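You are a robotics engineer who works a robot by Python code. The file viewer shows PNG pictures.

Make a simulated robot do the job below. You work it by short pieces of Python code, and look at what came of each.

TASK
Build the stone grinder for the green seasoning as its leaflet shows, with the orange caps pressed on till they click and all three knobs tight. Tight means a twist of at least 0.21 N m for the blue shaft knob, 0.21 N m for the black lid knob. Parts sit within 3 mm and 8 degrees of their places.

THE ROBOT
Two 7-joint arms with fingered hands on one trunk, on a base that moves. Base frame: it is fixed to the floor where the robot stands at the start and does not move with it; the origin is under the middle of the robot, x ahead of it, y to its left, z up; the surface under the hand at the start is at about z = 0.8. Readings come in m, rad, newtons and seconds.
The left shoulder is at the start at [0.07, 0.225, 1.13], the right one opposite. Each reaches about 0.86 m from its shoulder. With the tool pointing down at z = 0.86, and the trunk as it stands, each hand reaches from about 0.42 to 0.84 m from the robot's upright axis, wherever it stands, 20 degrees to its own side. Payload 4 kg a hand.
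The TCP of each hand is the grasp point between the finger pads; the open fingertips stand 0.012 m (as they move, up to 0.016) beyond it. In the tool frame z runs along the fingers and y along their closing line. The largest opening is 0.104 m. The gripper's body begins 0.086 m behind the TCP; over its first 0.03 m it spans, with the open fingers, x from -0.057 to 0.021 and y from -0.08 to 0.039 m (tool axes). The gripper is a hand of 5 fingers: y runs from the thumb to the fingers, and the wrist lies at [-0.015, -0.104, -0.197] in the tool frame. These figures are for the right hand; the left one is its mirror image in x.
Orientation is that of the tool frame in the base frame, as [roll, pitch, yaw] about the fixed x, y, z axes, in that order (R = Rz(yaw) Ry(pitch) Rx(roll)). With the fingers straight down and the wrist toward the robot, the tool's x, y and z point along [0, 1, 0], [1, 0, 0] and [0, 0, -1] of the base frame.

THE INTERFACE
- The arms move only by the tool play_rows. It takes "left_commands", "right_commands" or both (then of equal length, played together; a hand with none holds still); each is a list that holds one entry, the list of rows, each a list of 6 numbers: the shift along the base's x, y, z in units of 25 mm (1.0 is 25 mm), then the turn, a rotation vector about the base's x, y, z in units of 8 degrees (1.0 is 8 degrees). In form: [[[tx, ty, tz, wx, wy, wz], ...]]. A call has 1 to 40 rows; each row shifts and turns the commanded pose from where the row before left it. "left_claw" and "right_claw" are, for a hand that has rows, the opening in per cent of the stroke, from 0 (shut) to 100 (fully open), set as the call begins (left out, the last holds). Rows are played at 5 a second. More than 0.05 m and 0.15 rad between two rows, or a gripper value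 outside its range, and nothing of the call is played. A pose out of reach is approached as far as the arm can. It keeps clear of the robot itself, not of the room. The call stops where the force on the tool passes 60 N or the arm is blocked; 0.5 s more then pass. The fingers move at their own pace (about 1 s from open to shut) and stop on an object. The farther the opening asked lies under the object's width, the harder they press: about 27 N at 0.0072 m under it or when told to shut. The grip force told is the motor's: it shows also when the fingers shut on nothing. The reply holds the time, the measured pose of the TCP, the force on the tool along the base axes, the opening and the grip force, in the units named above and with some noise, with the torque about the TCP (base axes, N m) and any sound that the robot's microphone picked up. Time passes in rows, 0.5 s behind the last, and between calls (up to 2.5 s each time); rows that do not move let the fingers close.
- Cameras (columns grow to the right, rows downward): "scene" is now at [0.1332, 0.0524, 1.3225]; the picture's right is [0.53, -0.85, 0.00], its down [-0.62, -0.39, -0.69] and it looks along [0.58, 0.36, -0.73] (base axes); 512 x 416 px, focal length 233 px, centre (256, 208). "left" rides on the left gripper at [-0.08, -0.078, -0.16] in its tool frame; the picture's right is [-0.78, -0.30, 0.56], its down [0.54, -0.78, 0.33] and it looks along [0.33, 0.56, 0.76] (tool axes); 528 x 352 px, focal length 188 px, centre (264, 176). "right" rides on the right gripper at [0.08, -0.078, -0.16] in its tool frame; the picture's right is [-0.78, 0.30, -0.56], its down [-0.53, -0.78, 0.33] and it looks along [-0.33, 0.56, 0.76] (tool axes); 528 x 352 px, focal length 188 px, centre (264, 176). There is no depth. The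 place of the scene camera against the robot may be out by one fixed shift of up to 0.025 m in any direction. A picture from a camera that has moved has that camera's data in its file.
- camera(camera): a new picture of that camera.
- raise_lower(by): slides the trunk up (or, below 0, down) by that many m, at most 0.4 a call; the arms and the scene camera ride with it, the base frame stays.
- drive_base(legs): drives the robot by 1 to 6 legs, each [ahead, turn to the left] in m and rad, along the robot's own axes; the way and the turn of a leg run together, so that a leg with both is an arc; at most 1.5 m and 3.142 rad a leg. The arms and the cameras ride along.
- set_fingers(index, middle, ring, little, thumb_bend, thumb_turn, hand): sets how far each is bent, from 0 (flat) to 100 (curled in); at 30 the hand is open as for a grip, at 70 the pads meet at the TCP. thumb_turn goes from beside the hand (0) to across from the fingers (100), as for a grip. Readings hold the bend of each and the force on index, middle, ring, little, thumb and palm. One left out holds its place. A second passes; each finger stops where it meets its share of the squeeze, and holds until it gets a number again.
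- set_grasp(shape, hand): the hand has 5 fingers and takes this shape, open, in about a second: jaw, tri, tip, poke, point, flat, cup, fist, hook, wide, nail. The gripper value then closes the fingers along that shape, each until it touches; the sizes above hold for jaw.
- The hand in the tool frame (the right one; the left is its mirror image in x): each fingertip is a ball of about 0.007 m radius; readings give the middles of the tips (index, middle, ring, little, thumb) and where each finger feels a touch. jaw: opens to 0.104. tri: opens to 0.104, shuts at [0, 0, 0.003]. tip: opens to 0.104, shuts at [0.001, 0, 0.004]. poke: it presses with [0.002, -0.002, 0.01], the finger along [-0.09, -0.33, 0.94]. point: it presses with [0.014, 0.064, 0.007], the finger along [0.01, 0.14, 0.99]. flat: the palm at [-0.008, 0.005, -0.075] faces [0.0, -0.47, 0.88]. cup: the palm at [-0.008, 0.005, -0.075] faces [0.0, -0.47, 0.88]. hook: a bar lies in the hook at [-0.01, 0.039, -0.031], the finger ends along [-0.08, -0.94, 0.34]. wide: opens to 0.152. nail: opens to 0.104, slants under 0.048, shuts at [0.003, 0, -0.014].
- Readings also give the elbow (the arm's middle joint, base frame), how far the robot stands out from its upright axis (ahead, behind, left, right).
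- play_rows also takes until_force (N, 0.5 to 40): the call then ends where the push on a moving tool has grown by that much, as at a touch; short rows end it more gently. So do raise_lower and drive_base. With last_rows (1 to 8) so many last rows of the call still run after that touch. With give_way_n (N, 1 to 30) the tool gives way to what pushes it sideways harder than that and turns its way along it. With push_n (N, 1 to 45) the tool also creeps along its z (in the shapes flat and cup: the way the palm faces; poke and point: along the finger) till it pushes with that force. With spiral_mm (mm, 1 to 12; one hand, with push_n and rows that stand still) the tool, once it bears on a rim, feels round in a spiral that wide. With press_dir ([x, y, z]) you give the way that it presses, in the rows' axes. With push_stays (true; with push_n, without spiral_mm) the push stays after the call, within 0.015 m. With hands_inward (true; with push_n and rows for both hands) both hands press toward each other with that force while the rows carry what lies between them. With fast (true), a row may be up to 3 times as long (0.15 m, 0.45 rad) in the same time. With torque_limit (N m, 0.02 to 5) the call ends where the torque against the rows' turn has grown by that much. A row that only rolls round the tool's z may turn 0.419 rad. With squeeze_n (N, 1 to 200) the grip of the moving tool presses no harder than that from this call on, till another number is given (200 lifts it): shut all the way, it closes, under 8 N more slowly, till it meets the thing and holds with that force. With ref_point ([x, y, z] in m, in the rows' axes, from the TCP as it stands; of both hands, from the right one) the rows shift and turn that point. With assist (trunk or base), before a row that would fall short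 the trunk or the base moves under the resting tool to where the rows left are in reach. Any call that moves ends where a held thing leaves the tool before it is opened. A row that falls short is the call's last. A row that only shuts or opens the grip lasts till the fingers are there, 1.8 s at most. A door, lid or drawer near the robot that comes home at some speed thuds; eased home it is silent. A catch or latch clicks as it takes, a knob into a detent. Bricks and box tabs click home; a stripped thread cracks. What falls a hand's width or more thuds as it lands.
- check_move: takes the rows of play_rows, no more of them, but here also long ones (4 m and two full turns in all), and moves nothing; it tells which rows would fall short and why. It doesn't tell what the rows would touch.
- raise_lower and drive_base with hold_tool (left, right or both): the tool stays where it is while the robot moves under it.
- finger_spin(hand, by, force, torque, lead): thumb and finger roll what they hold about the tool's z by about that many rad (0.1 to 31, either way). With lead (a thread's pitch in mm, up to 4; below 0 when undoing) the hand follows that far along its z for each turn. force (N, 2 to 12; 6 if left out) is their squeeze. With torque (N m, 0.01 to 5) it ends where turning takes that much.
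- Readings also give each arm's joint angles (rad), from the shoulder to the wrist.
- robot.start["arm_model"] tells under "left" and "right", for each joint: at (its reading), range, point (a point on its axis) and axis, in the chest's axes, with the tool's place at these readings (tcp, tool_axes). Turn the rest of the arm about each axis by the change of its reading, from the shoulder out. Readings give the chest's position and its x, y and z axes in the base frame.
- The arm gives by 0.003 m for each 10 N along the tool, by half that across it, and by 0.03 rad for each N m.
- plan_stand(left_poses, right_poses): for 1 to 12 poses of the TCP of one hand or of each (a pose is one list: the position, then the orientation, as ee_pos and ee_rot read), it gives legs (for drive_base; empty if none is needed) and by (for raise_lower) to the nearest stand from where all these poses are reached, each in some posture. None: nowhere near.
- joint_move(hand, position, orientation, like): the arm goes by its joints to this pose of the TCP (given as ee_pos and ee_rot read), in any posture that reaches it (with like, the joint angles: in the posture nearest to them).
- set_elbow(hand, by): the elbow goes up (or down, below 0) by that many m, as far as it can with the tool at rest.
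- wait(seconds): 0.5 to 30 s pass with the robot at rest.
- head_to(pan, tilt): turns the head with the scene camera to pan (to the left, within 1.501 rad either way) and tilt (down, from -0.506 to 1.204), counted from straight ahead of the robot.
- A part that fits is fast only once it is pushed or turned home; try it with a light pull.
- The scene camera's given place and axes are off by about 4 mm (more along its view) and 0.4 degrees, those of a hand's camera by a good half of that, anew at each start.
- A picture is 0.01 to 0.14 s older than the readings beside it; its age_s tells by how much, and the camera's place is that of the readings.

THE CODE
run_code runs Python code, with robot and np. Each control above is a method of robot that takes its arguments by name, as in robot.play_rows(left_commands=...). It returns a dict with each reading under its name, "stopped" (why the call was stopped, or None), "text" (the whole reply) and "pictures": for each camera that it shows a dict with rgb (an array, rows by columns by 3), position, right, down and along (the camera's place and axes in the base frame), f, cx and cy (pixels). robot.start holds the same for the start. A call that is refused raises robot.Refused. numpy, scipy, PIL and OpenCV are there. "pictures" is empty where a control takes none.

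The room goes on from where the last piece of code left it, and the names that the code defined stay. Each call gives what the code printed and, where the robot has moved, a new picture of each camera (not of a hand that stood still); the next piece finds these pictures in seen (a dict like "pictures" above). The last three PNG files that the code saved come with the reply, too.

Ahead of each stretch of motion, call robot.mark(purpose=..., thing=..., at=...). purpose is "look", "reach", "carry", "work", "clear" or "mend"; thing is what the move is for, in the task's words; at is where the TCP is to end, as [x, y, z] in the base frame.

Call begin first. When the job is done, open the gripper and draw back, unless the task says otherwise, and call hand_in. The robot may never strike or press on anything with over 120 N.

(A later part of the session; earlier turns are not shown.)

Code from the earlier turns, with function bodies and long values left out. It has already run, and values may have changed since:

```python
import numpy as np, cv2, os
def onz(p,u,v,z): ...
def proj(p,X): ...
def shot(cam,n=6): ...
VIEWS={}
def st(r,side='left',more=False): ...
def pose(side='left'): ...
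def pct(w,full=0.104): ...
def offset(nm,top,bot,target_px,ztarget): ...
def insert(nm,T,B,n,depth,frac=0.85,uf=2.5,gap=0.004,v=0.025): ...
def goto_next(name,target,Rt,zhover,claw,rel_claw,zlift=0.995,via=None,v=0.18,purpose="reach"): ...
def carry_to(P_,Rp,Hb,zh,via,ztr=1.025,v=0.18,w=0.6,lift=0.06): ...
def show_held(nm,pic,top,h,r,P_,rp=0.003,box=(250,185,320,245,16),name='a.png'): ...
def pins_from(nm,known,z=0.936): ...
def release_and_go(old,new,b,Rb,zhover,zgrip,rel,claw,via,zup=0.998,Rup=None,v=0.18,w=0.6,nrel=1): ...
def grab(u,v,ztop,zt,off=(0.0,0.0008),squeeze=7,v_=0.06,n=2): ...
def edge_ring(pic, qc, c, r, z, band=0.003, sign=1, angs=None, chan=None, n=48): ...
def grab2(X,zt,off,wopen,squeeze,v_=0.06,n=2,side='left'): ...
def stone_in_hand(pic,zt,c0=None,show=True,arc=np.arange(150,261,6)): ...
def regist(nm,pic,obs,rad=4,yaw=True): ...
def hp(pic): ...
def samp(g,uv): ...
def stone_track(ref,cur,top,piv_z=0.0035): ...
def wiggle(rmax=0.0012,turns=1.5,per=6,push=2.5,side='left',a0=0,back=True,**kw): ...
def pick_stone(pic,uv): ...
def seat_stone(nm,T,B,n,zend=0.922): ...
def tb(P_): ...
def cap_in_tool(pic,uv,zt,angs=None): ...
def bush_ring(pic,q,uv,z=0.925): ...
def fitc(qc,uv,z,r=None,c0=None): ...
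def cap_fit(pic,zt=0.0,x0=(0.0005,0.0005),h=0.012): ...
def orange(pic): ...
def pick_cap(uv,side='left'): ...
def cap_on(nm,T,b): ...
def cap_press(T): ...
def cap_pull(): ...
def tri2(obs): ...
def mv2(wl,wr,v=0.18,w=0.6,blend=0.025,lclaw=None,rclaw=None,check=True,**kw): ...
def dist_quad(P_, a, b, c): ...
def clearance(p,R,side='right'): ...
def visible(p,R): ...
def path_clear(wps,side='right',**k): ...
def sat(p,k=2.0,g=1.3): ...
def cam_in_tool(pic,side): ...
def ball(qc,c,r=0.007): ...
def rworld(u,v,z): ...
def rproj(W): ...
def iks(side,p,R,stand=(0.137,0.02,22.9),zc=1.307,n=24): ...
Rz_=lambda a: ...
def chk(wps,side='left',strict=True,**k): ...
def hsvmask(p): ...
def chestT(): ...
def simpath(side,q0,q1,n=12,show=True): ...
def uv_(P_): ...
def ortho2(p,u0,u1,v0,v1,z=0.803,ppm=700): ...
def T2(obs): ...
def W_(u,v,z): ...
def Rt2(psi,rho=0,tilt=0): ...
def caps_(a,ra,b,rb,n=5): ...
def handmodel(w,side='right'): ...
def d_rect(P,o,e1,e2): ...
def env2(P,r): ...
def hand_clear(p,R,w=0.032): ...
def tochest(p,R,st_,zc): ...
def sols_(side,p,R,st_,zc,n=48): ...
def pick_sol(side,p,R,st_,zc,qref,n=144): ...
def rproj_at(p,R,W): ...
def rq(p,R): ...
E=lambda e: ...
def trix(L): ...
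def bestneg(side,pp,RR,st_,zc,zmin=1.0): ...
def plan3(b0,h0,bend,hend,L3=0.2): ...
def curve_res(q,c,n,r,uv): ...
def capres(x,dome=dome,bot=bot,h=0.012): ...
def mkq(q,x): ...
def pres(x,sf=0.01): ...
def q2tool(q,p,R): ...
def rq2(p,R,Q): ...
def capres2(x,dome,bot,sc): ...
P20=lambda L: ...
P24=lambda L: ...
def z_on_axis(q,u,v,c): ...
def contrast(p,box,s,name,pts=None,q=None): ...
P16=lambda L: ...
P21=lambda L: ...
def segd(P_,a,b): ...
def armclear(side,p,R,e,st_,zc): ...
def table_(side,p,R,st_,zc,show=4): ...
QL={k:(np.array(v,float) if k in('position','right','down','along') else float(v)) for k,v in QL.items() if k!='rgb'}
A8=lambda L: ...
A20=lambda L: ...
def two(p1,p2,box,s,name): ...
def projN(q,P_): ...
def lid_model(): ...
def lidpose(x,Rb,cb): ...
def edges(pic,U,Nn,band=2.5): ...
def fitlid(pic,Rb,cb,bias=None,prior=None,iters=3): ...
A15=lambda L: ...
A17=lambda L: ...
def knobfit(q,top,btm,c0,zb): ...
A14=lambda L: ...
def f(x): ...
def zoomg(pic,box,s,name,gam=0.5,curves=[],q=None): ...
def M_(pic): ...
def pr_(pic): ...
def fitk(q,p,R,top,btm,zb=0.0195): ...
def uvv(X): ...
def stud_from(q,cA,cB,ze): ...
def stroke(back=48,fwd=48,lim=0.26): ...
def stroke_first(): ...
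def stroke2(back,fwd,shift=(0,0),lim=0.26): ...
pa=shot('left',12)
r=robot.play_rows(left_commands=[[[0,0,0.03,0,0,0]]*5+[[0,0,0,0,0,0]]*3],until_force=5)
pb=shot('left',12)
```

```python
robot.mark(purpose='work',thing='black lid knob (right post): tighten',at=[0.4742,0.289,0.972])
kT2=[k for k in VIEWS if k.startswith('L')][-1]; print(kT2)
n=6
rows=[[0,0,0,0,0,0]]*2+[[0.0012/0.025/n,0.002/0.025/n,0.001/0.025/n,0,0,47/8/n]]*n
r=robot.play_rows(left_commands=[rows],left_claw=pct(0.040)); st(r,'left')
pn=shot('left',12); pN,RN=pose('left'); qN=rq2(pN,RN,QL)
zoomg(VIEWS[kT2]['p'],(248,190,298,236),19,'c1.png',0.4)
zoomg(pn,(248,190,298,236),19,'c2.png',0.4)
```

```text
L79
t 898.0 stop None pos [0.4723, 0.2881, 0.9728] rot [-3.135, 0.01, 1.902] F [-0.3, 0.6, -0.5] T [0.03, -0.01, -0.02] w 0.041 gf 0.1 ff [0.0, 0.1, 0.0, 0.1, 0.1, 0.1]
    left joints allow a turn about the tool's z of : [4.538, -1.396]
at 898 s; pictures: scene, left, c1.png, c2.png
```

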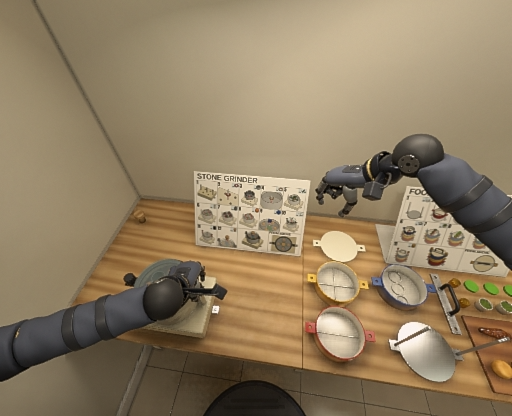

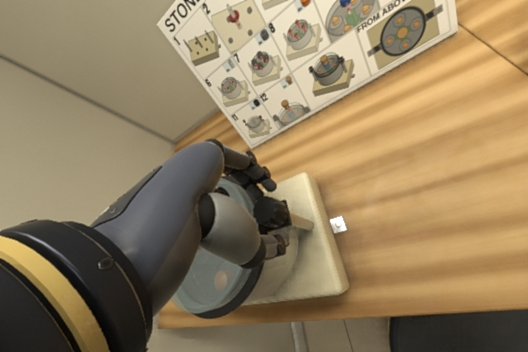

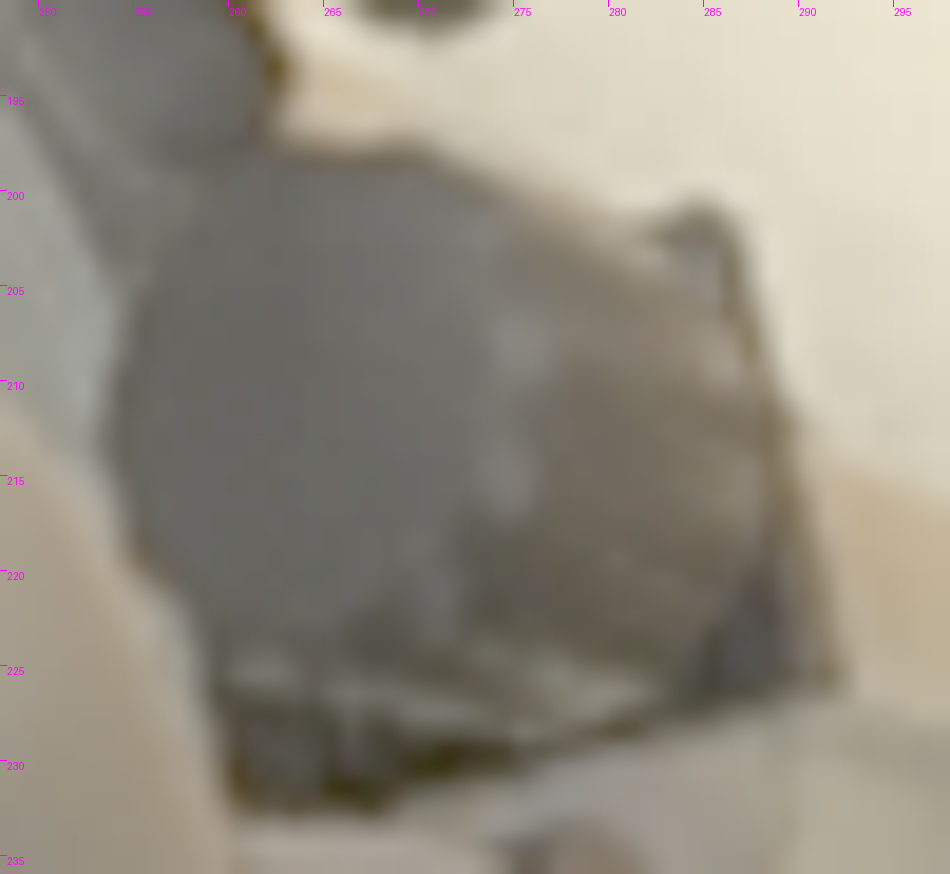

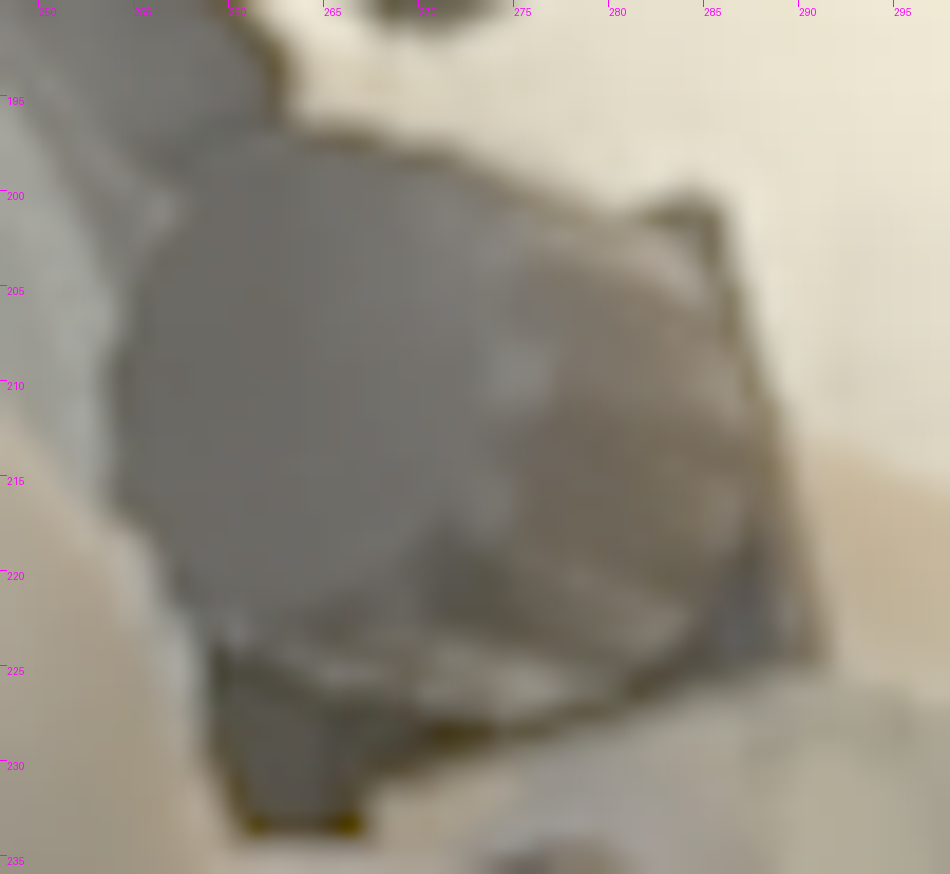

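```python
r=robot.play_rows(left_commands=[[[0,0,-0.02,0,0,0]]+[[0,0,0,0,0,0]]*3],left_claw=0,squeeze_n=24); st(r,'left')
m=16
r=robot.play_rows(left_commands=[[[0,0,0,0,0,-47/8/m]]*m],torque_limit=0.26); st(r,'left'); print('  ->',r['stopped'],r.get('heard'))
def stroke2(back,fwd,shift=(0,0),lim=0.26,sq=24):
    n=int(np.ceil(back/8.4))
    rows=[[0,0,0,0,0,0]]*2+[[shift[0]/0.025/n,shift[1]/0.025/n,0,0,0,back/8/n]]*n
    r=robot.play_rows(left_commands=[rows],left_claw=pct(0.038)); st(r,'left')
    r=robot.play_rows(left_commands=[[[0,0,0,0,0,0]]*4],left_claw=0,squeeze_n=sq); st(r,'left')
    t=r['left_touch']
    if t[0] is None or t[1] is None or t[4] is None: 
        print('not three touches'); r['stopped']='no grip'; return r
    m=int(round(fwd/3.0))
    r=robot.play_rows(left_commands=[[[0,0,0,0,0,-fwd/8/m]]*m],torque_limit=lim); st(r,'left')
    p3,R3=pose('left'); print('  ->',r['stopped'], r.get('heard'),'psi',np.degrees(np.arctan2(R3[1,1],R3[0,1])), r['left_fingertips'][4])
    return r
for i in range(2):
    if r['stopped'] is None and r['left_ft_torque'][2]<0.23:
        r=stroke2(47,47)
```

```text
t 900.2 stop None pos [0.4726, 0.2877, 0.9716] rot [-3.136, 0.007, 1.898] F [1.0, -1.2, 0.3] T [0.0, -0.02, 0.03] w 0.0194 gf 23.2 ff [8.8, 9.3, 0.0, 0.0, 18.6, 0.1]
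    left_mean force : [1.02, -0.9, 0.01]
    left_touch : [[-0.0072, 0.0112, 0.0033], [0.0072, 0.0145, 0.0027], None, None, [0.0017, -0.0113, 0.0018]]
    right_mean force : [-0.14, -0.07, -0.11]
    left joints allow a turn about the tool's z of : [4.538, -1.396]
t 903.9 stop None pos [0.47, 0.2876, 0.9709] rot [-3.137, 0.01, 1.082] F [-3.2, 0.1, 0.4] T [-0.02, 0.01, 0.21] w 0.017 gf 24.1 ff [8.7, 12.4, 0.0, 0.0, 24.7, 0.1]
    left_touch : [[-0.0064, 0.0094, 0.0044], [0.0082, 0.0139, 0.0028], None, None, [0.0008, -0.0136, 0.0019]]
    left joints allow a turn about the tool's z of : [3.665, -1.745]
  -> None None
t 906.8 stop None pos [0.4721, 0.2883, 0.9713] rot [-3.136, 0.01, 1.901] F [0.0, 0.4, -0.4] T [-0.01, 0.0, 0.01] w 0.0388 gf 0.0 ff [0.0, 0.1, 0.1, 0.0, 0.1, 0.1]
    left joints allow a turn about the tool's z of : [4.538, -1.396]
t 908.7 stop None pos [0.4731, 0.2874, 0.9718] rot [-3.136, 0.008, 1.894] F [0.8, -1.7, 0.3] T [0.0, -0.05, -0.08] w 0.0177 gf 24.0 ff [10.2, 11.5, 0.0, 0.0, 20.5, 0.0]
    left_mean force : [0.7, -0.55, 0.26]
    left_touch : [[-0.0058, 0.0107, 0.0035], [0.0092, 0.0148, 0.0027], None, None, [0.0005, -0.0119, 0.0014]]
    right_mean force : [-0.13, -0.01, -0.01]
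    left joints allow a turn about the tool's z of : [4.538, -1.396]
t 913.6 stop None pos [0.471, 0.2885, 0.9713] rot [-3.138, 0.007, 1.083] F [-3.6, -1.9, -0.1] T [0.02, -0.02, 0.21] w 0.0169 gf 23.8 ff [8.5, 13.4, 0.1, 0.0, 25.7, 0.0]
    left_touch : [[-0.0067, 0.0092, 0.0045], [0.0078, 0.0139, 0.0023], None, None, [0.0005, -0.0129, 0.0015]]
    left joints allow a turn about the tool's z of : [3.665, -1.745]
  -> None None psi -27.950111688979124 [-0.0009, -0.0167, 0.0025]
t 916.9 stop None pos [0.4735, 0.2875, 0.9713] rot [-3.136, 0.004, 1.895] F [-0.4, 0.6, 0.0] T [0.0, 0.0, 0.03] w 0.0398 gf 0.0 ff [0.1, 0.1, 0.1, 0.0, 0.0, 0.0]
    left joints allow a turn about the tool's z of : [4.538, -1.396]
t 919.0 stop None pos [0.4733, 0.2873, 0.9713] rot [-3.135, 0.006, 1.894] F [-0.1, 0.1, -0.2] T [-0.01, -0.02, -0.01] w 0.0217 gf 16.9 ff [7.2, 7.1, 0.1, 0.0, 13.6, 0.1]
    left_mean force : [0.06, -0.22, -0.07]
    left_touch : [[-0.0063, 0.0117, 0.0036], [0.0065, 0.0152, 0.0036], None, None, [-0.0003, -0.012, 0.0024]]
    right_mean force : [0.01, -0.04, 0.24]
    left joints allow a turn about the tool's z of : [4.538, -1.396]
t 923.8 stop stopped in row 16 (left hand): the torque grew by the amount asked; the commanded pose is now the measured one pos [0.4688, 0.287, 0.9715] rot [-3.134, 0.009, 1.092] F [-3.9, 0.2, 0.3] T [-0.01, -0.02, 0.24] w 0.0191 gf 24.5 ff [5.9, 14.5, 0.1, 0.1, 24.7, 0.0]
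    left_touch : [[-0.0043, 0.0103, 0.003], [0.007, 0.0153, 0.0026], None, None, [0.0003, -0.0126, 0.0021]]
    left joints allow a turn about the tool's z of : [3.665, -1.745]
    stopped in row 16 (left hand) : the torque grew by the amount asked; the commanded pose is now the measured one
  -> stopped in row 16 (left hand): the torque grew by the amount asked; the commanded pose is now the measured one None psi -27.436924037142987 [0.0006, -0.0157, 0.002]
at 924 s; pictures: scene, left
```

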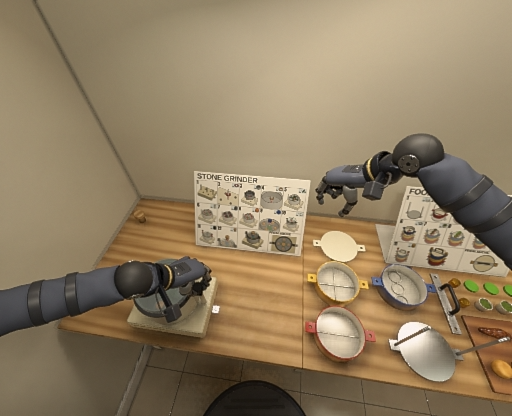

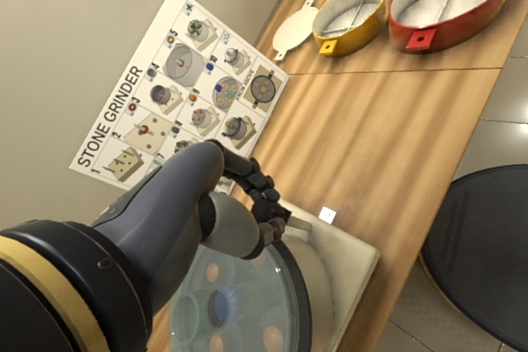

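```python
r=stroke2(46,47,(0.001,0.0),lim=0.32,sq=27)
Ts=[r['left_ft_torque'][2]]
for i in range(2):
    rr=robot.wait(seconds=0.5); Ts.append(rr['left_ft_torque'][2])
st(rr,'left',True); print(Ts)
```

```text
t 927.1 stop None pos [0.4723, 0.2876, 0.9719] rot [-3.135, 0.006, 1.893] F [0.5, -0.1, 0.2] T [0.01, -0.01, 0.02] w 0.039 gf 0.1 ff [0.0, 0.0, 0.1, 0.1, 0.0, 0.0]
    left joints allow a turn about the tool's z of : [4.538, -1.396]
t 929.4 stop None pos [0.4719, 0.2853, 0.9717] rot [-3.135, 0.006, 1.891] F [-1.0, -2.3, 0.3] T [0.01, -0.01, -0.08] w 0.0201 gf 27.1 ff [8.6, 12.6, 0.0, 0.0, 23.2, 0.0]
    left_mean force : [-0.43, -0.73, -0.03]
    left_touch : [[-0.007, 0.0123, 0.0027], [0.0074, 0.0174, 0.0029], None, None, [-0.0004, -0.0101, 0.0026]]
    right_mean force : [-0.08, 0.04, -0.06]
    left joints allow a turn about the tool's z of : [4.538, -1.396]
t 934.3 stop None pos [0.4648, 0.2807, 0.971] rot [-3.136, 0.018, 1.07] F [-9.9, -7.1, -0.1] T [-0.03, -0.04, 0.08] w 0.0176 gf 26.5 ff [0.4, 11.7, 0.0, 0.0, 22.5, 0.0]
    left_touch : [[-0.001, 0.0039, 0.0], [0.0091, 0.0154, 0.002], None, None, [0.0019, -0.0062, 0.0012]]
    left joints allow a turn about the tool's z of : [3.665, -1.745]
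  -> None None psi -28.699283507702297 [-0.0014, -0.0088, 0.0017]
t 935.3 stop None pos [0.4648, 0.2807, 0.971] rot [-3.134, 0.019, 1.07] F [-9.1, -8.7, -0.6] T [0.02, -0.02, 0.07] w 0.0177 gf 27.4 ff [0.5, 12.1, 0.1, 0.1, 23.8, 0.0]
    left_mean force : [-9.99, -7.98, -0.36]
    left_touch : [[-0.001, 0.0041, 0.0017], [0.0094, 0.0145, 0.0019], None, None, [0.0024, -0.006, 0.0012]]
    right_mean force : [0.26, -0.18, -0.3]
   q [0.684, 0.988, -1.407, 2.032, 0.585, -0.679, 0.497] elbow [0.1761, 0.5535, 1.2704] chest [0.1208, 0.0263, 1.4213] 
   bend [71.0, 62.0, 100.0, 100.0, 65.0, 100.0] tips [[-0.0068, 0.0071, 0.0004], [0.0084, 0.0193, 0.0016], [0.025, -0.0046, -0.0654], [0.0363, -0.0059, -0.0709], [-0.0014, -0.0088, 0.0017]]
[0.08, 0.1, 0.07]
at 935 s; pictures: scene, left
```

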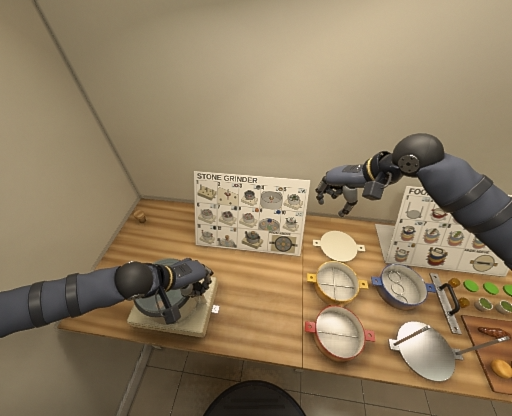

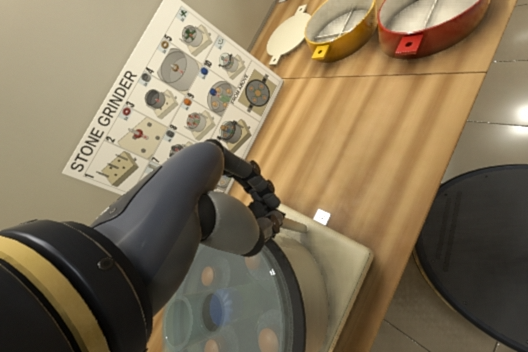

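```python
robot.mark(purpose='mend',thing='black lid knob (right post): centre the grip anew',at=[0.474,0.289,0.972])
n=5
rows=[[0,0,0,0,0,0]]*3+[[0.0021/0.025/n,0.0023/0.025/n,0,0,0,42/8/n]]*n
r=robot.play_rows(left_commands=[rows],left_claw=pct(0.040)); st(r,'left',True)
pn=shot('left',12); pN,RN=pose('left'); qN=rq2(pN,RN,QL)
zoomg(pn,(245,180,298,240),15,'c2.png',0.4)
```

```text
t 938.9 stop None pos [0.4722, 0.2907, 0.9713] rot [-3.132, 0.006, 1.811] F [0.5, 0.1, 0.3] T [-0.01, 0.05, 0.0] w 0.0416 gf 0.1 ff [0.1, 0.0, 0.1, 0.1, 0.0, 0.0]
    left joints allow a turn about the tool's z of : [4.363, -1.047]
   q [0.424, 0.815, -1.176, 2.117, 0.091, -1.255, 1.244] elbow [0.1635, 0.512, 1.2042] chest [0.123, 0.0287, 1.4201] 
   bend [55.0, 54.0, 95.0, 96.0, 53.0, 100.0] tips [[-0.0085, 0.0265, 0.0044], [0.0082, 0.0268, 0.0038], [0.0249, -0.007, -0.0548], [0.0359, -0.0078, -0.0622], [-0.0004, -0.0283, 0.0024]]
at 939 s; pictures: scene, left, c2.png
```

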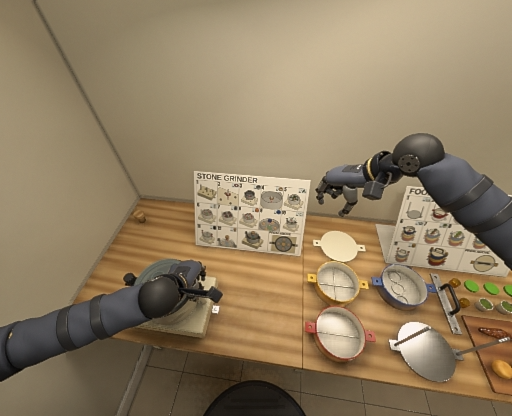

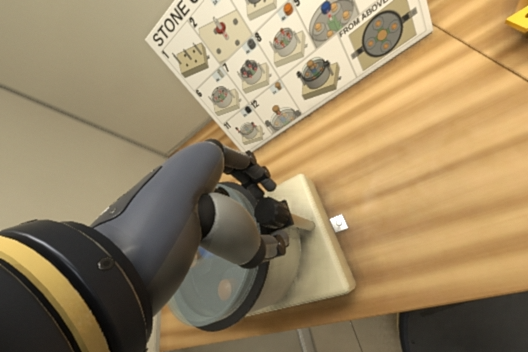

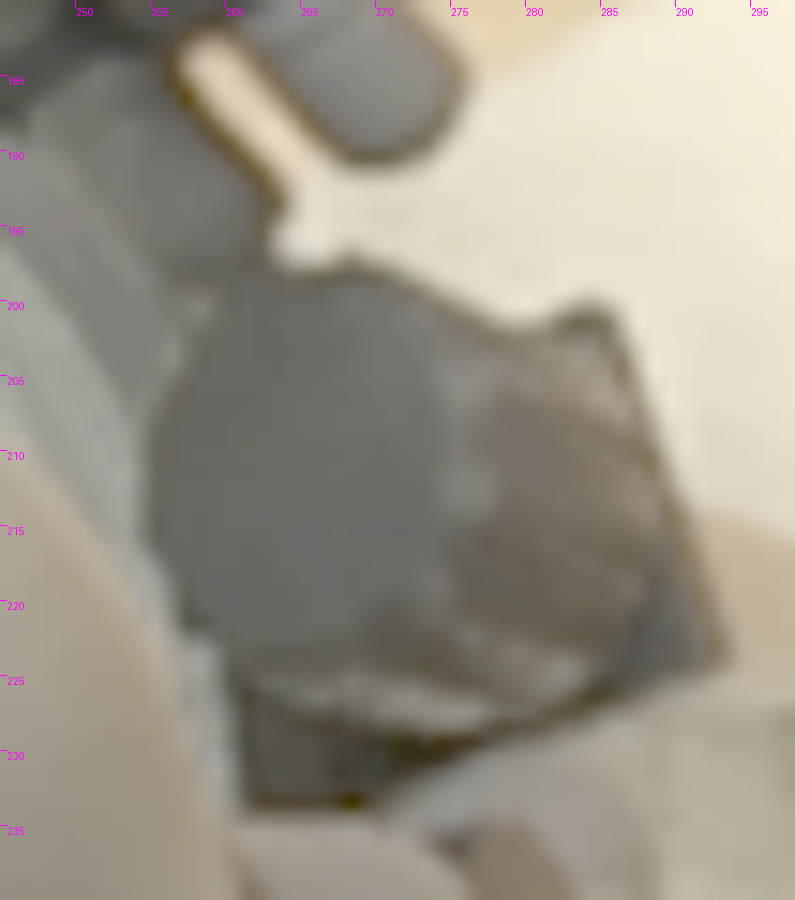

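```python
robot.mark(purpose='work',thing='black lid knob (right post): tighten',at=[0.473,0.290,0.971])
r=robot.play_rows(left_commands=[[[0,0,0,0,0,0]]*5],left_claw=0,squeeze_n=24); st(r,'left')
t=r['left_touch']
p_,R_=pose('left')
m=12
d=R_@np.array([0.0012,0,0])
if not (t[0] is None or t[1] is None or t[4] is None):
    r=robot.play_rows(left_commands=[[[d[0]/0.025/m,d[1]/0.025/m,0,0,0,-0.25]]*m],torque_limit=0.32); st(r,'left',True)
    p3,R3=pose('left'); print('  ->',r['stopped'], r.get('heard'),'psi',np.degrees(np.arctan2(R3[1,1],R3[0,1])),'F tool',R3.T@np.array(r['left_force']))
```

```text
t 941.0 stop None pos [0.4723, 0.2907, 0.971] rot [-3.133, 0.004, 1.808] F [-0.1, -0.2, 0.1] T [0.02, -0.04, 0.01] w 0.0182 gf 23.7 ff [9.2, 11.5, 0.1, 0.0, 21.6, 0.1]
    left_mean force : [0.51, -0.08, -0.07]
    left_touch : [[-0.0065, 0.0114, 0.0039], [0.0067, 0.0132, 0.004], None, None, [0.0009, -0.014, 0.0016]]
    right_mean force : [0.07, -0.02, 0.15]
    left joints allow a turn about the tool's z of : [4.363, -1.047]
t 944.9 stop None pos [0.4732, 0.2888, 0.9719] rot [-3.136, 0.008, 1.394] F [-2.7, -4.2, -0.1] T [0.03, -0.02, 0.24] w 0.018 gf 23.4 ff [8.6, 15.9, 0.1, 0.0, 27.2, 0.0]
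    left_touch : [[-0.0056, 0.0111, 0.0029], [0.0069, 0.012, 0.0035], None, None, [-0.0003, -0.0146, 0.0015]]
    left joints allow a turn about the tool's z of : [4.014, -1.92]
   q [0.525, 0.935, -1.253, 2.084, 0.305, -0.906, 0.874] elbow [0.1623, 0.5397, 1.2399] chest [0.1225, 0.0284, 1.4201] 
   bend [65.0, 64.0, 100.0, 100.0, 60.0, 100.0] tips [[-0.0078, 0.0144, 0.0032], [0.0089, 0.0155, 0.0036], [0.0255, -0.0045, -0.0659], [0.0369, -0.0058, -0.0705], [-0.0011, -0.0191, 0.0019]]
  -> None None psi -10.132246841720319 F tool [-4.6085 -1.9184  0.1476]
at 945 s; pictures: scene, left
```

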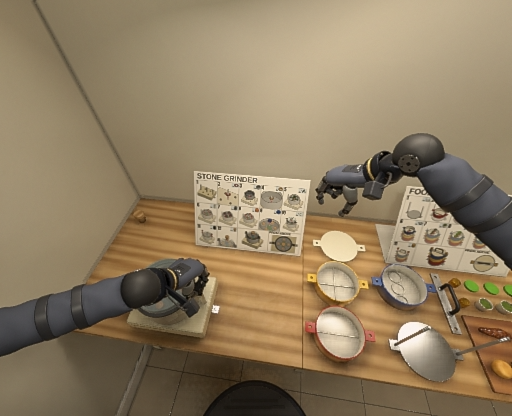

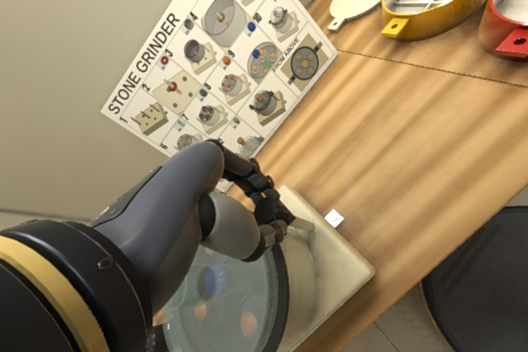

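```python
pa=shot('left',12)
p_,R_=pose('left')
m=6
d=R_@np.array([0.0018,0,0])
r=robot.play_rows(left_commands=[[[d[0]/0.025/m,d[1]/0.025/m,0,0,0,-0.25]]*m],torque_limit=0.1,squeeze_n=27); st(r,'left',True)
p3,R3=pose('left'); print('  ->',r['stopped'], r.get('heard'),'psi',np.degrees(np.arctan2(R3[1,1],R3[0,1])),'F tool',R3.T@np.array(r['left_force']))
pb=shot('left',12)
zoomg(pa,(245,185,300,235),18,'c1.png',0.35)
zoomg(pb,(245,185,300,235),18,'c2.png',0.35)
```

```text
t 946.3 stop None pos [0.4731, 0.2885, 0.9724] rot [-3.131, 0.01, 1.188] F [-3.6, -6.6, 0.0] T [-0.03, -0.05, 0.38] w 0.0168 gf 27.3 ff [10.6, 17.2, 0.1, 0.0, 28.0, 0.1]
    left_touch : [[-0.0063, 0.0102, 0.0042], [0.0057, 0.0128, 0.0034], None, None, [0.0022, -0.0143, 0.0024]]
    left joints allow a turn about the tool's z of : [3.665, -2.094]
   q [0.616, 0.974, -1.325, 2.044, 0.49, -0.757, 0.623] elbow [0.1717, 0.5497, 1.2583] chest [0.1231, 0.0268, 1.4202] 
   bend [66.0, 63.0, 100.0, 100.0, 60.0, 100.0] tips [[-0.0095, 0.0127, 0.004], [0.0074, 0.0161, 0.0038], [0.0255, -0.0045, -0.0659], [0.0369, -0.0058, -0.0705], [0.0013, -0.0197, 0.0023]]
  -> None None psi -21.93868320773011 F tool [-7.4666 -0.8734  0.0839]
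at 946 s; pictures: scene, left, c1.png, c2.png
```

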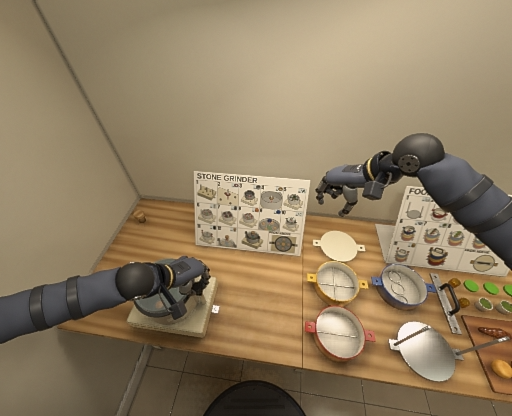

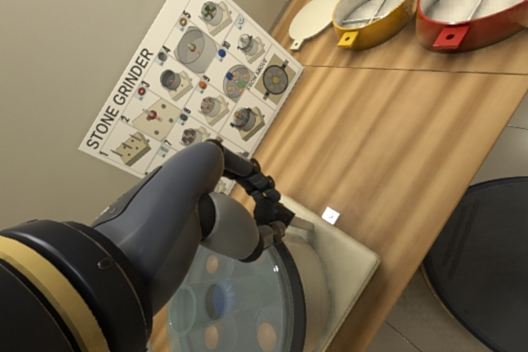

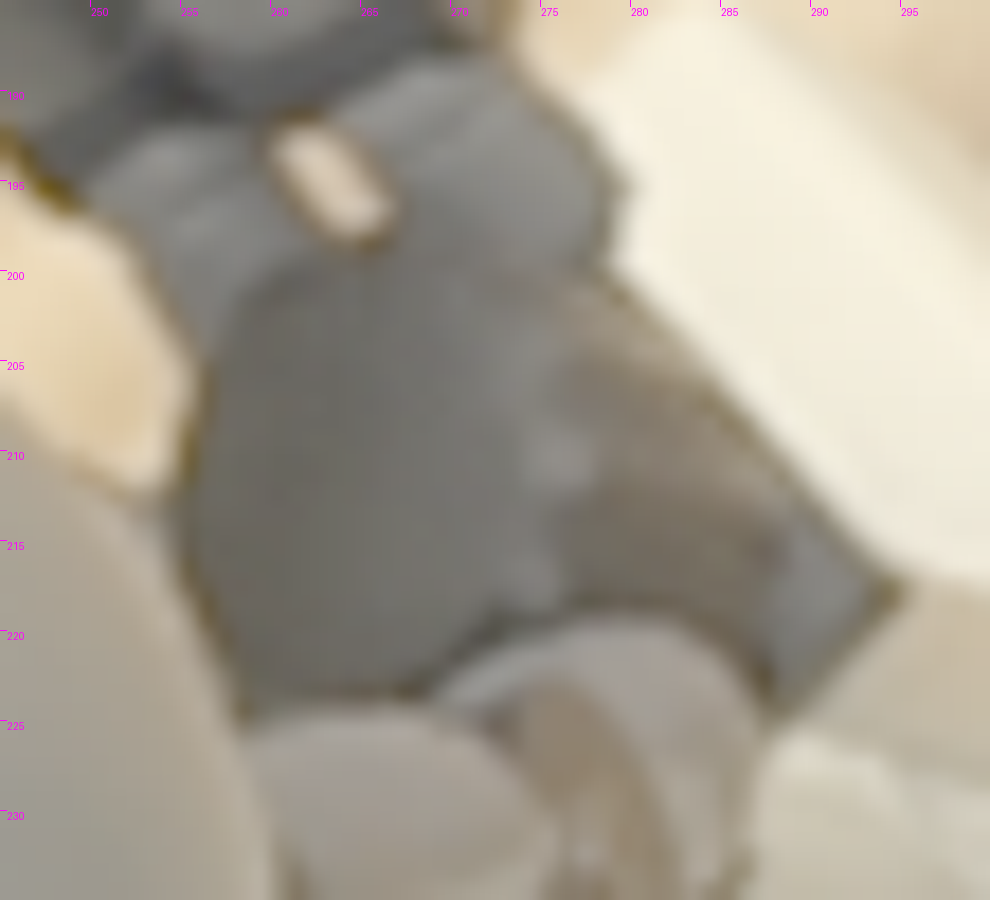

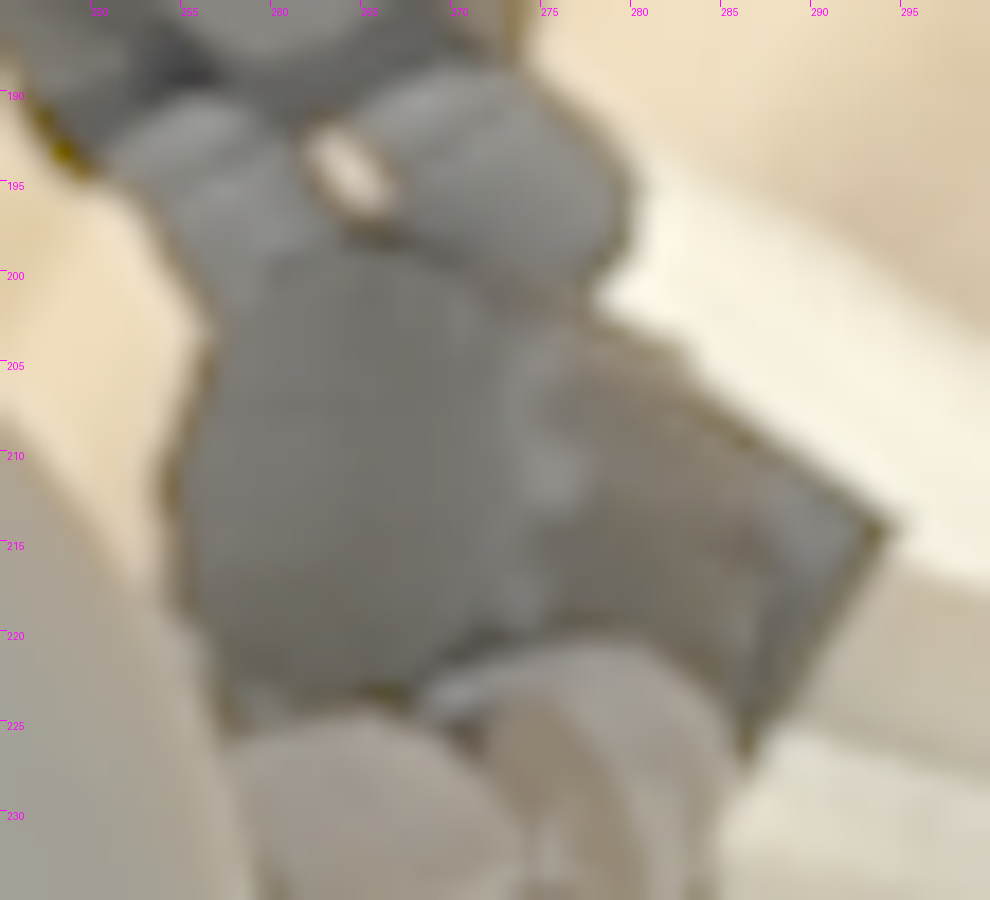

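```python
Ts=[]
for i in range(2):
    rr=robot.wait(seconds=0.5); Ts.append(rr['left_ft_torque'][2])
st(rr,'left',True); print(Ts, rr.get('heard'))
```

```text
t 947.3 stop None pos [0.4741, 0.2902, 0.9722] rot [-3.139, 0.01, 1.174] F [-2.2, -2.2, 0.9] T [-0.05, 0.01, -0.11] w 0.0161 gf 26.5 ff [15.5, 11.8, 0.1, 0.0, 25.8, 0.0]
    left_mean force : [-2.72, -3.57, 0.03]
    left_touch : [[-0.0069, 0.0109, 0.0043], [0.0072, 0.0123, 0.0037], None, None, [0.0026, -0.0147, 0.0025]]
    right_mean force : [-0.22, -0.12, -0.01]
   q [0.62, 0.979, -1.328, 2.04, 0.496, -0.74, 0.606] elbow [0.1709, 0.5505, 1.2598] chest [0.124, 0.0278, 1.4217] 
   bend [65.0, 64.0, 100.0, 100.0, 62.0, 100.0] tips [[-0.0105, 0.0142, 0.0039], [0.0082, 0.0155, 0.0039], [0.0255, -0.0045, -0.0659], [0.0373, -0.0053, -0.0695], [0.0034, -0.0173, 0.002]]
[-0.16, -0.11] None
at 947 s; pictures: scene
```

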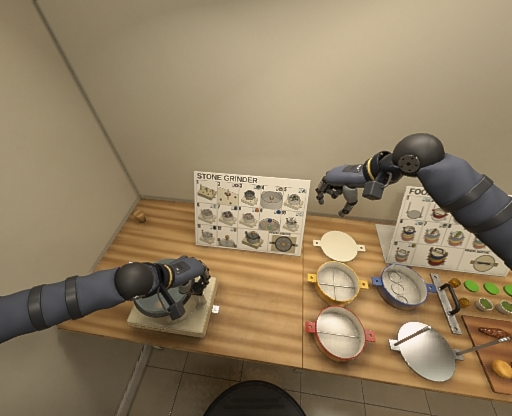

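```python
pc_=shot('left',12)
zoomg(pc_,(245,185,300,235),18,'c1.png',0.35)
print(rr['text'])
```

```text
t: 947.3
left_ee_pos: [0.4741, 0.2902, 0.9722]
left_ee_rot: [-3.139, 0.01, 1.174]
left_force: [-2.2, -2.2, 0.9]
left_mean force: [-2.72, -3.57, 0.03]
left_ft_torque: [-0.05, 0.01, -0.11]
left_grip_width: 0.0161
left_gripper_force: 26.5
left_shape: tri
left_bend: [65.0, 64.0, 100.0, 100.0, 62.0, 100.0]
left_finger forces: [15.5, 11.8, 0.1, 0.0, 25.8, 0.0]
left_fingertips: [[-0.0105, 0.0142, 0.0039], [0.0082, 0.0155, 0.0039], [0.0255, -0.0045, -0.0659], [0.0373, -0.0053, -0.0695], [0.0034, -0.0173, 0.002]]
left_touch: [[-0.0069, 0.0109, 0.0043], [0.0072, 0.0123, 0.0037], -, -, [0.0026, -0.0147, 0.0025]]
left_joint angles: [0.62, 0.979, -1.328, 2.04, 0.496, -0.74, 0.606]
left_elbow: [0.1709, 0.5505, 1.2598]
right_ee_pos: [0.6887, -0.0146, 1.1753]
right_ee_rot: [-3.139, 0.001, 2.646]
right_force: [0.0, 0.2, -0.2]
right_mean force: [-0.22, -0.12, -0.01]
right_ft_torque: [-0.02, 0.01, 0.02]
right_grip_width: 0.042
right_gripper_force: 0.1
right_shape: tip
right_bend: [53.0, 93.0, 95.0, 96.0, 52.0, 100.0]
right_finger forces: [0.0, 0.0, 0.0, 0.0, 0.1, 0.0]
right_fingertips: [[-0.0007, 0.0288, 0.0041], [-0.0092, -0.0041, -0.0461], [-0.0255, -0.0074, -0.0554], [-0.0374, -0.0075, -0.0613], [-0.0005, -0.0295, 0.0032]]
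right_joint angles: [0.819, 0.894, -0.74, 1.899, 1.222, -1.243, -0.038]
right_elbow: [0.4852, -0.3601, 1.2841]
trunk travel left (down, up): [-0.916, 0.024]
robot x, y, heading: [0.1267, 0.0285, 0.284]
stands out: [0.591, 0.27, 0.559, 0.555]
chest position: [0.124, 0.0278, 1.4217]
chest axes: [[0.9597, 0.281, 0.0005], [-0.281, 0.9597, 0.0004], [-0.0004, -0.0005, 1.0]]
head pan, tilt: [0.002, 0.85]
at 947 s; pictures: c1.png
```

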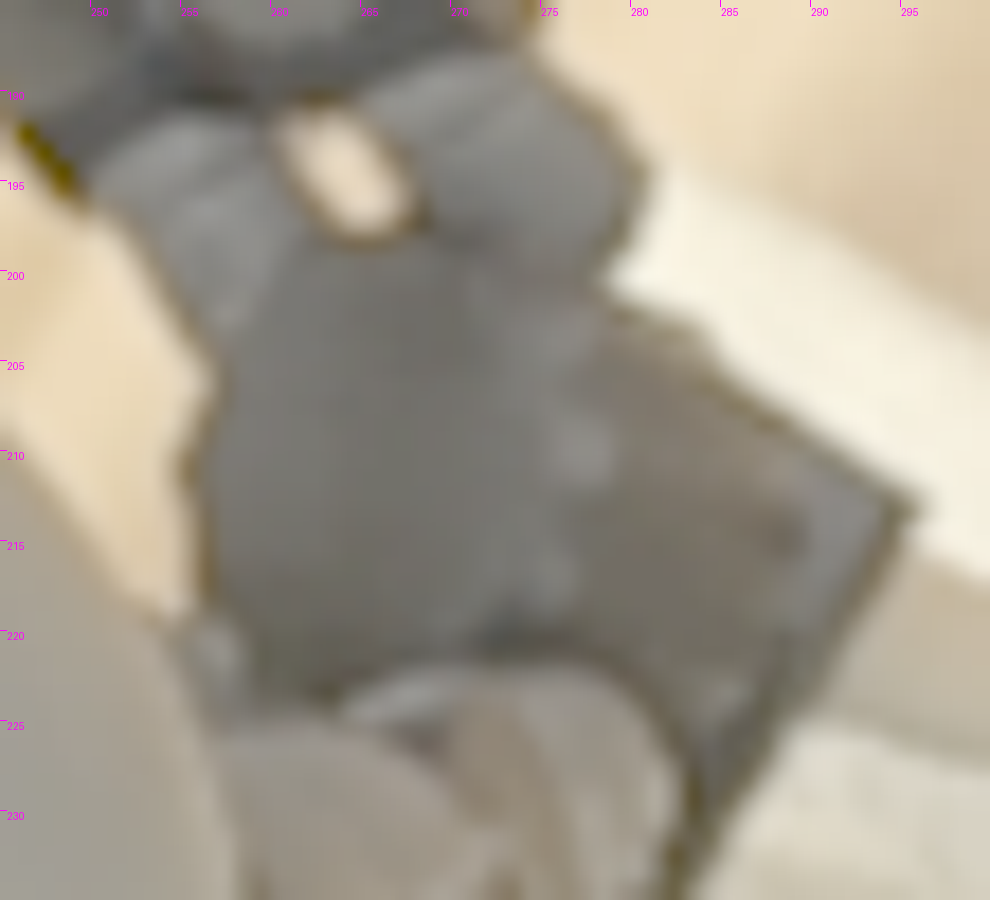

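```python
cands=[]
for k,v in VIEWS.items():
    pc=v['p']
    if 'rgb' not in pc or v['cam']!='left': continue
    for nm_,P in (('R',np.array([0.4735,0.2885,0.958])),('L',np.array([0.4445,0.491,0.958]))):
        d=P-np.array(pc['position'])
        if d@np.array(pc['along'])<=0.05: continue
        uv=proj(pc,P)
        if 15<uv[0]<515 and 15<uv[1]<337:
            el=np.degrees(np.arcsin(-d[2]/np.linalg.norm(d)))
            scale=188/(d@np.array(pc['along']))*np.cos(np.radians(el))/1000
            cands.append((k,nm_,np.round(uv).astype(int).tolist(),round(el),round(scale,2)))
cands.sort(key=lambda c:-c[4])
for c in cands[:30]: print(c)
print([k for k,v in VIEWS.items() if v['cam']!='left'])
```

```text
('l10', 'L', [417, 31], 40, np.float64(1.9))
('L2', 'R', [31, 331], 11, np.float64(1.81))
('l12', 'L', [462, 118], 60, np.float64(1.45))
('L1', 'R', [99, 315], 20, np.float64(1.41))
('l4', 'R', [50, 159], 4, np.float64(1.32))
('l3', 'R', [70, 162], 6, np.float64(1.24))
('l11', 'L', [373, 86], 54, np.float64(1.14))
('L26', 'R', [435, 71], 48, np.float64(1.14))
('l5', 'R', [104, 174], 12, np.float64(1.1))
('l25', 'R', [31, 223], 5, np.float64(1.07))
('l23', 'R', [35, 222], 5, np.float64(1.06))
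('L7', 'R', [402, 68], 49, np.float64(1.04))
('l21', 'L', [189, 330], 32, np.float64(0.98))
('L60', 'R', [502, 87], 51, np.float64(0.89))
('L44', 'R', [428, 101], 53, np.float64(0.88))
('L46', 'R', [431, 103], 54, np.float64(0.86))
('L59', 'R', [504, 91], 51, np.float64(0.86))
('l2', 'R', [154, 187], 23, np.float64(0.85))
('L26', 'L', [206, 227], 38, np.float64(0.82))
('L65', 'R', [440, 64], 46, np.float64(0.82))
('L50', 'L', [223, 336], 43, np.float64(0.81))
('l5', 'L', [24, 262], 7, np.float64(0.79))
('L7', 'L', [212, 236], 36, np.float64(0.79))
('L20', 'R', [257, 97], 33, np.float64(0.78))
('L29', 'L', [147, 270], 26, np.float64(0.78))
('l27', 'L', [179, 250], 33, np.float64(0.77))
('l29', 'L', [179, 250], 33, np.float64(0.77))
('L45', 'R', [426, 114], 56, np.float64(0.77))
('l37', 'L', [181, 250], 32, np.float64(0.76))
('L30', 'L', [71, 241], 12, np.float64(0.75))
['s0', 'r0', 's1', 's2', 'r1', 's3', 's4', 's7', 's8', 's9', 's10', 's11', 's12', 's13', 's14', 's15', 's16', 's17', 's18', 's20', 'r2', 's21', 's22', 'R3', 'R4', 'R5', 'R6', 'S1', 'S2', 'S3', 'R7', 'S4', 'R8', 'R9', 'S5', 'R10', 'R11', 'R12', 'R13', 'R14', 'R15', 'R16', 'R17', 'R18', 'R19', 'R20', 'R21', 'R22', 'R23', 'R24', 'R25', 'R26']
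at 947 s; pictures: none, as the robot has not moved
```

```python
for i,(k,uv) in enumerate([('L26',(435,71)),('L2',(31,320)),('L60',(500,87))]):
    b=(max(0,uv[0]-32),max(0,uv[1]-30),min(528,uv[0]+32),min(352,uv[1]+30))
    zoomg(VIEWS[k]['p'],b,14,'c%d.png'%(i+1),0.8)
```

```text
at 947 s; pictures: c1.png, c2.png, c3.png
```

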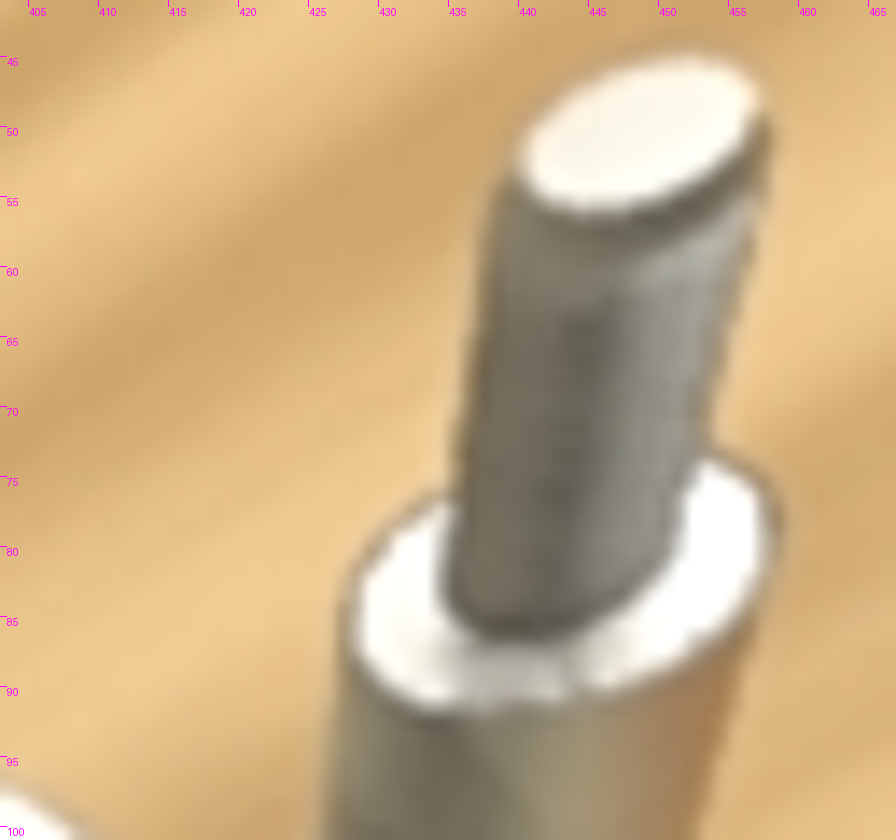

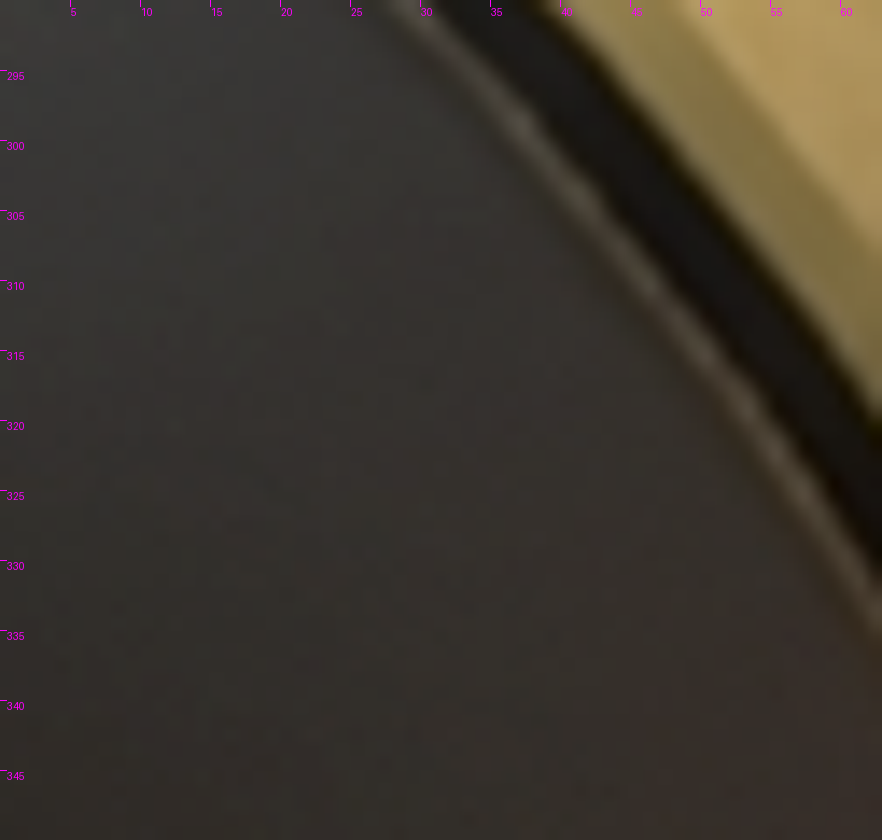

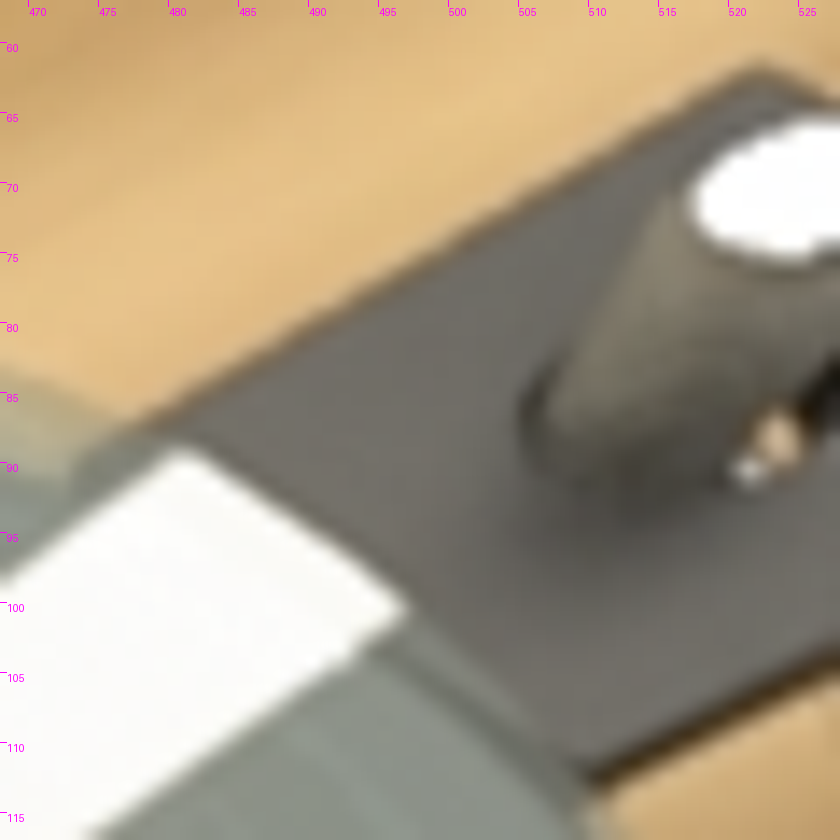

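```python
def vlen(k,top,btm,ztop=0.9686):
    pc=VIEWS[k]['p']; p_,R_=pr_(pc); q_=rq2(p_,R_,QL)
    X=onz(q_,top[0],top[1],ztop)
    zs_=np.linspace(0.93,0.968,381); e=[np.linalg.norm(np.array(proj(q_,np.array([X[0],X[1],z])))-np.array(btm)) for z in zs_]
    i=int(np.argmin(e)); return np.round(X,4), round(ztop-zs_[i],4), round(e[i],2)
print('bare R',vlen('L26',(448.8,50.5),(443,82.3)))
print('L65',vlen('L65',(452,48.2),(448.7,62.3)))
for k in ['L51','L52','L53','L54','L55','L56','L57','L58','L59','L60','L61','L62']:
    pc=VIEWS[k]['p']; print(k,np.round(pc['position'],3),np.round(proj(pc,np.array([0.4735,0.2885,0.96]))),np.round(proj(pc,np.array([0.4445,0.491,0.96]))))
zoomg(VIEWS['L58']['p'],(465,85,528,140),14,'c1.png',0.7)
zoomg(VIEWS['L58']['p'],(275,200,315,240),22,'c2.png',0.7)
zoomg(VIEWS['L62']['p'],(330,30,380,80),18,'c3.png',0.7)
```

```text
bare R (array([0.4722, 0.2888, 0.9686]), np.float64(0.0231), np.float64(0.23))
L65 (array([0.472 , 0.2883, 0.9686]), np.float64(0.0136), np.float64(0.08))
L51 [0.534 0.564 1.054] [-730.  417.] [-9617. -4312.]
L52 [0.535 0.561 1.011] [-288.  351.] [-320.  -88.]
L53 [0.377 0.31  1.19 ] [362. 168.] [242. 260.]
L54 [0.382 0.301 1.18 ] [364. 167.] [240. 259.]
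L55 [0.384 0.3   1.156] [359. 161.] [227. 261.]
L56 [ 0.526 -0.004  1.019] [-98. 805.] [-240.  934.]
L57 [ 0.53  -0.01   0.978] [-534. 1326.] [-613. 1362.]
L58 [0.38  0.395 1.172] [483. 115.] [287. 217.]
L59 [0.383 0.398 1.136] [505.  89.] [274. 215.]
L60 [0.382 0.397 1.132] [504.  85.] [270. 213.]
L61 [0.423 0.377 1.129] [626. 190.] [270. 213.]
L62 [0.334 0.448 1.13 ] [348.  56.] [265. 217.]
at 947 s; pictures: c1.png, c2.png, c3.png
```

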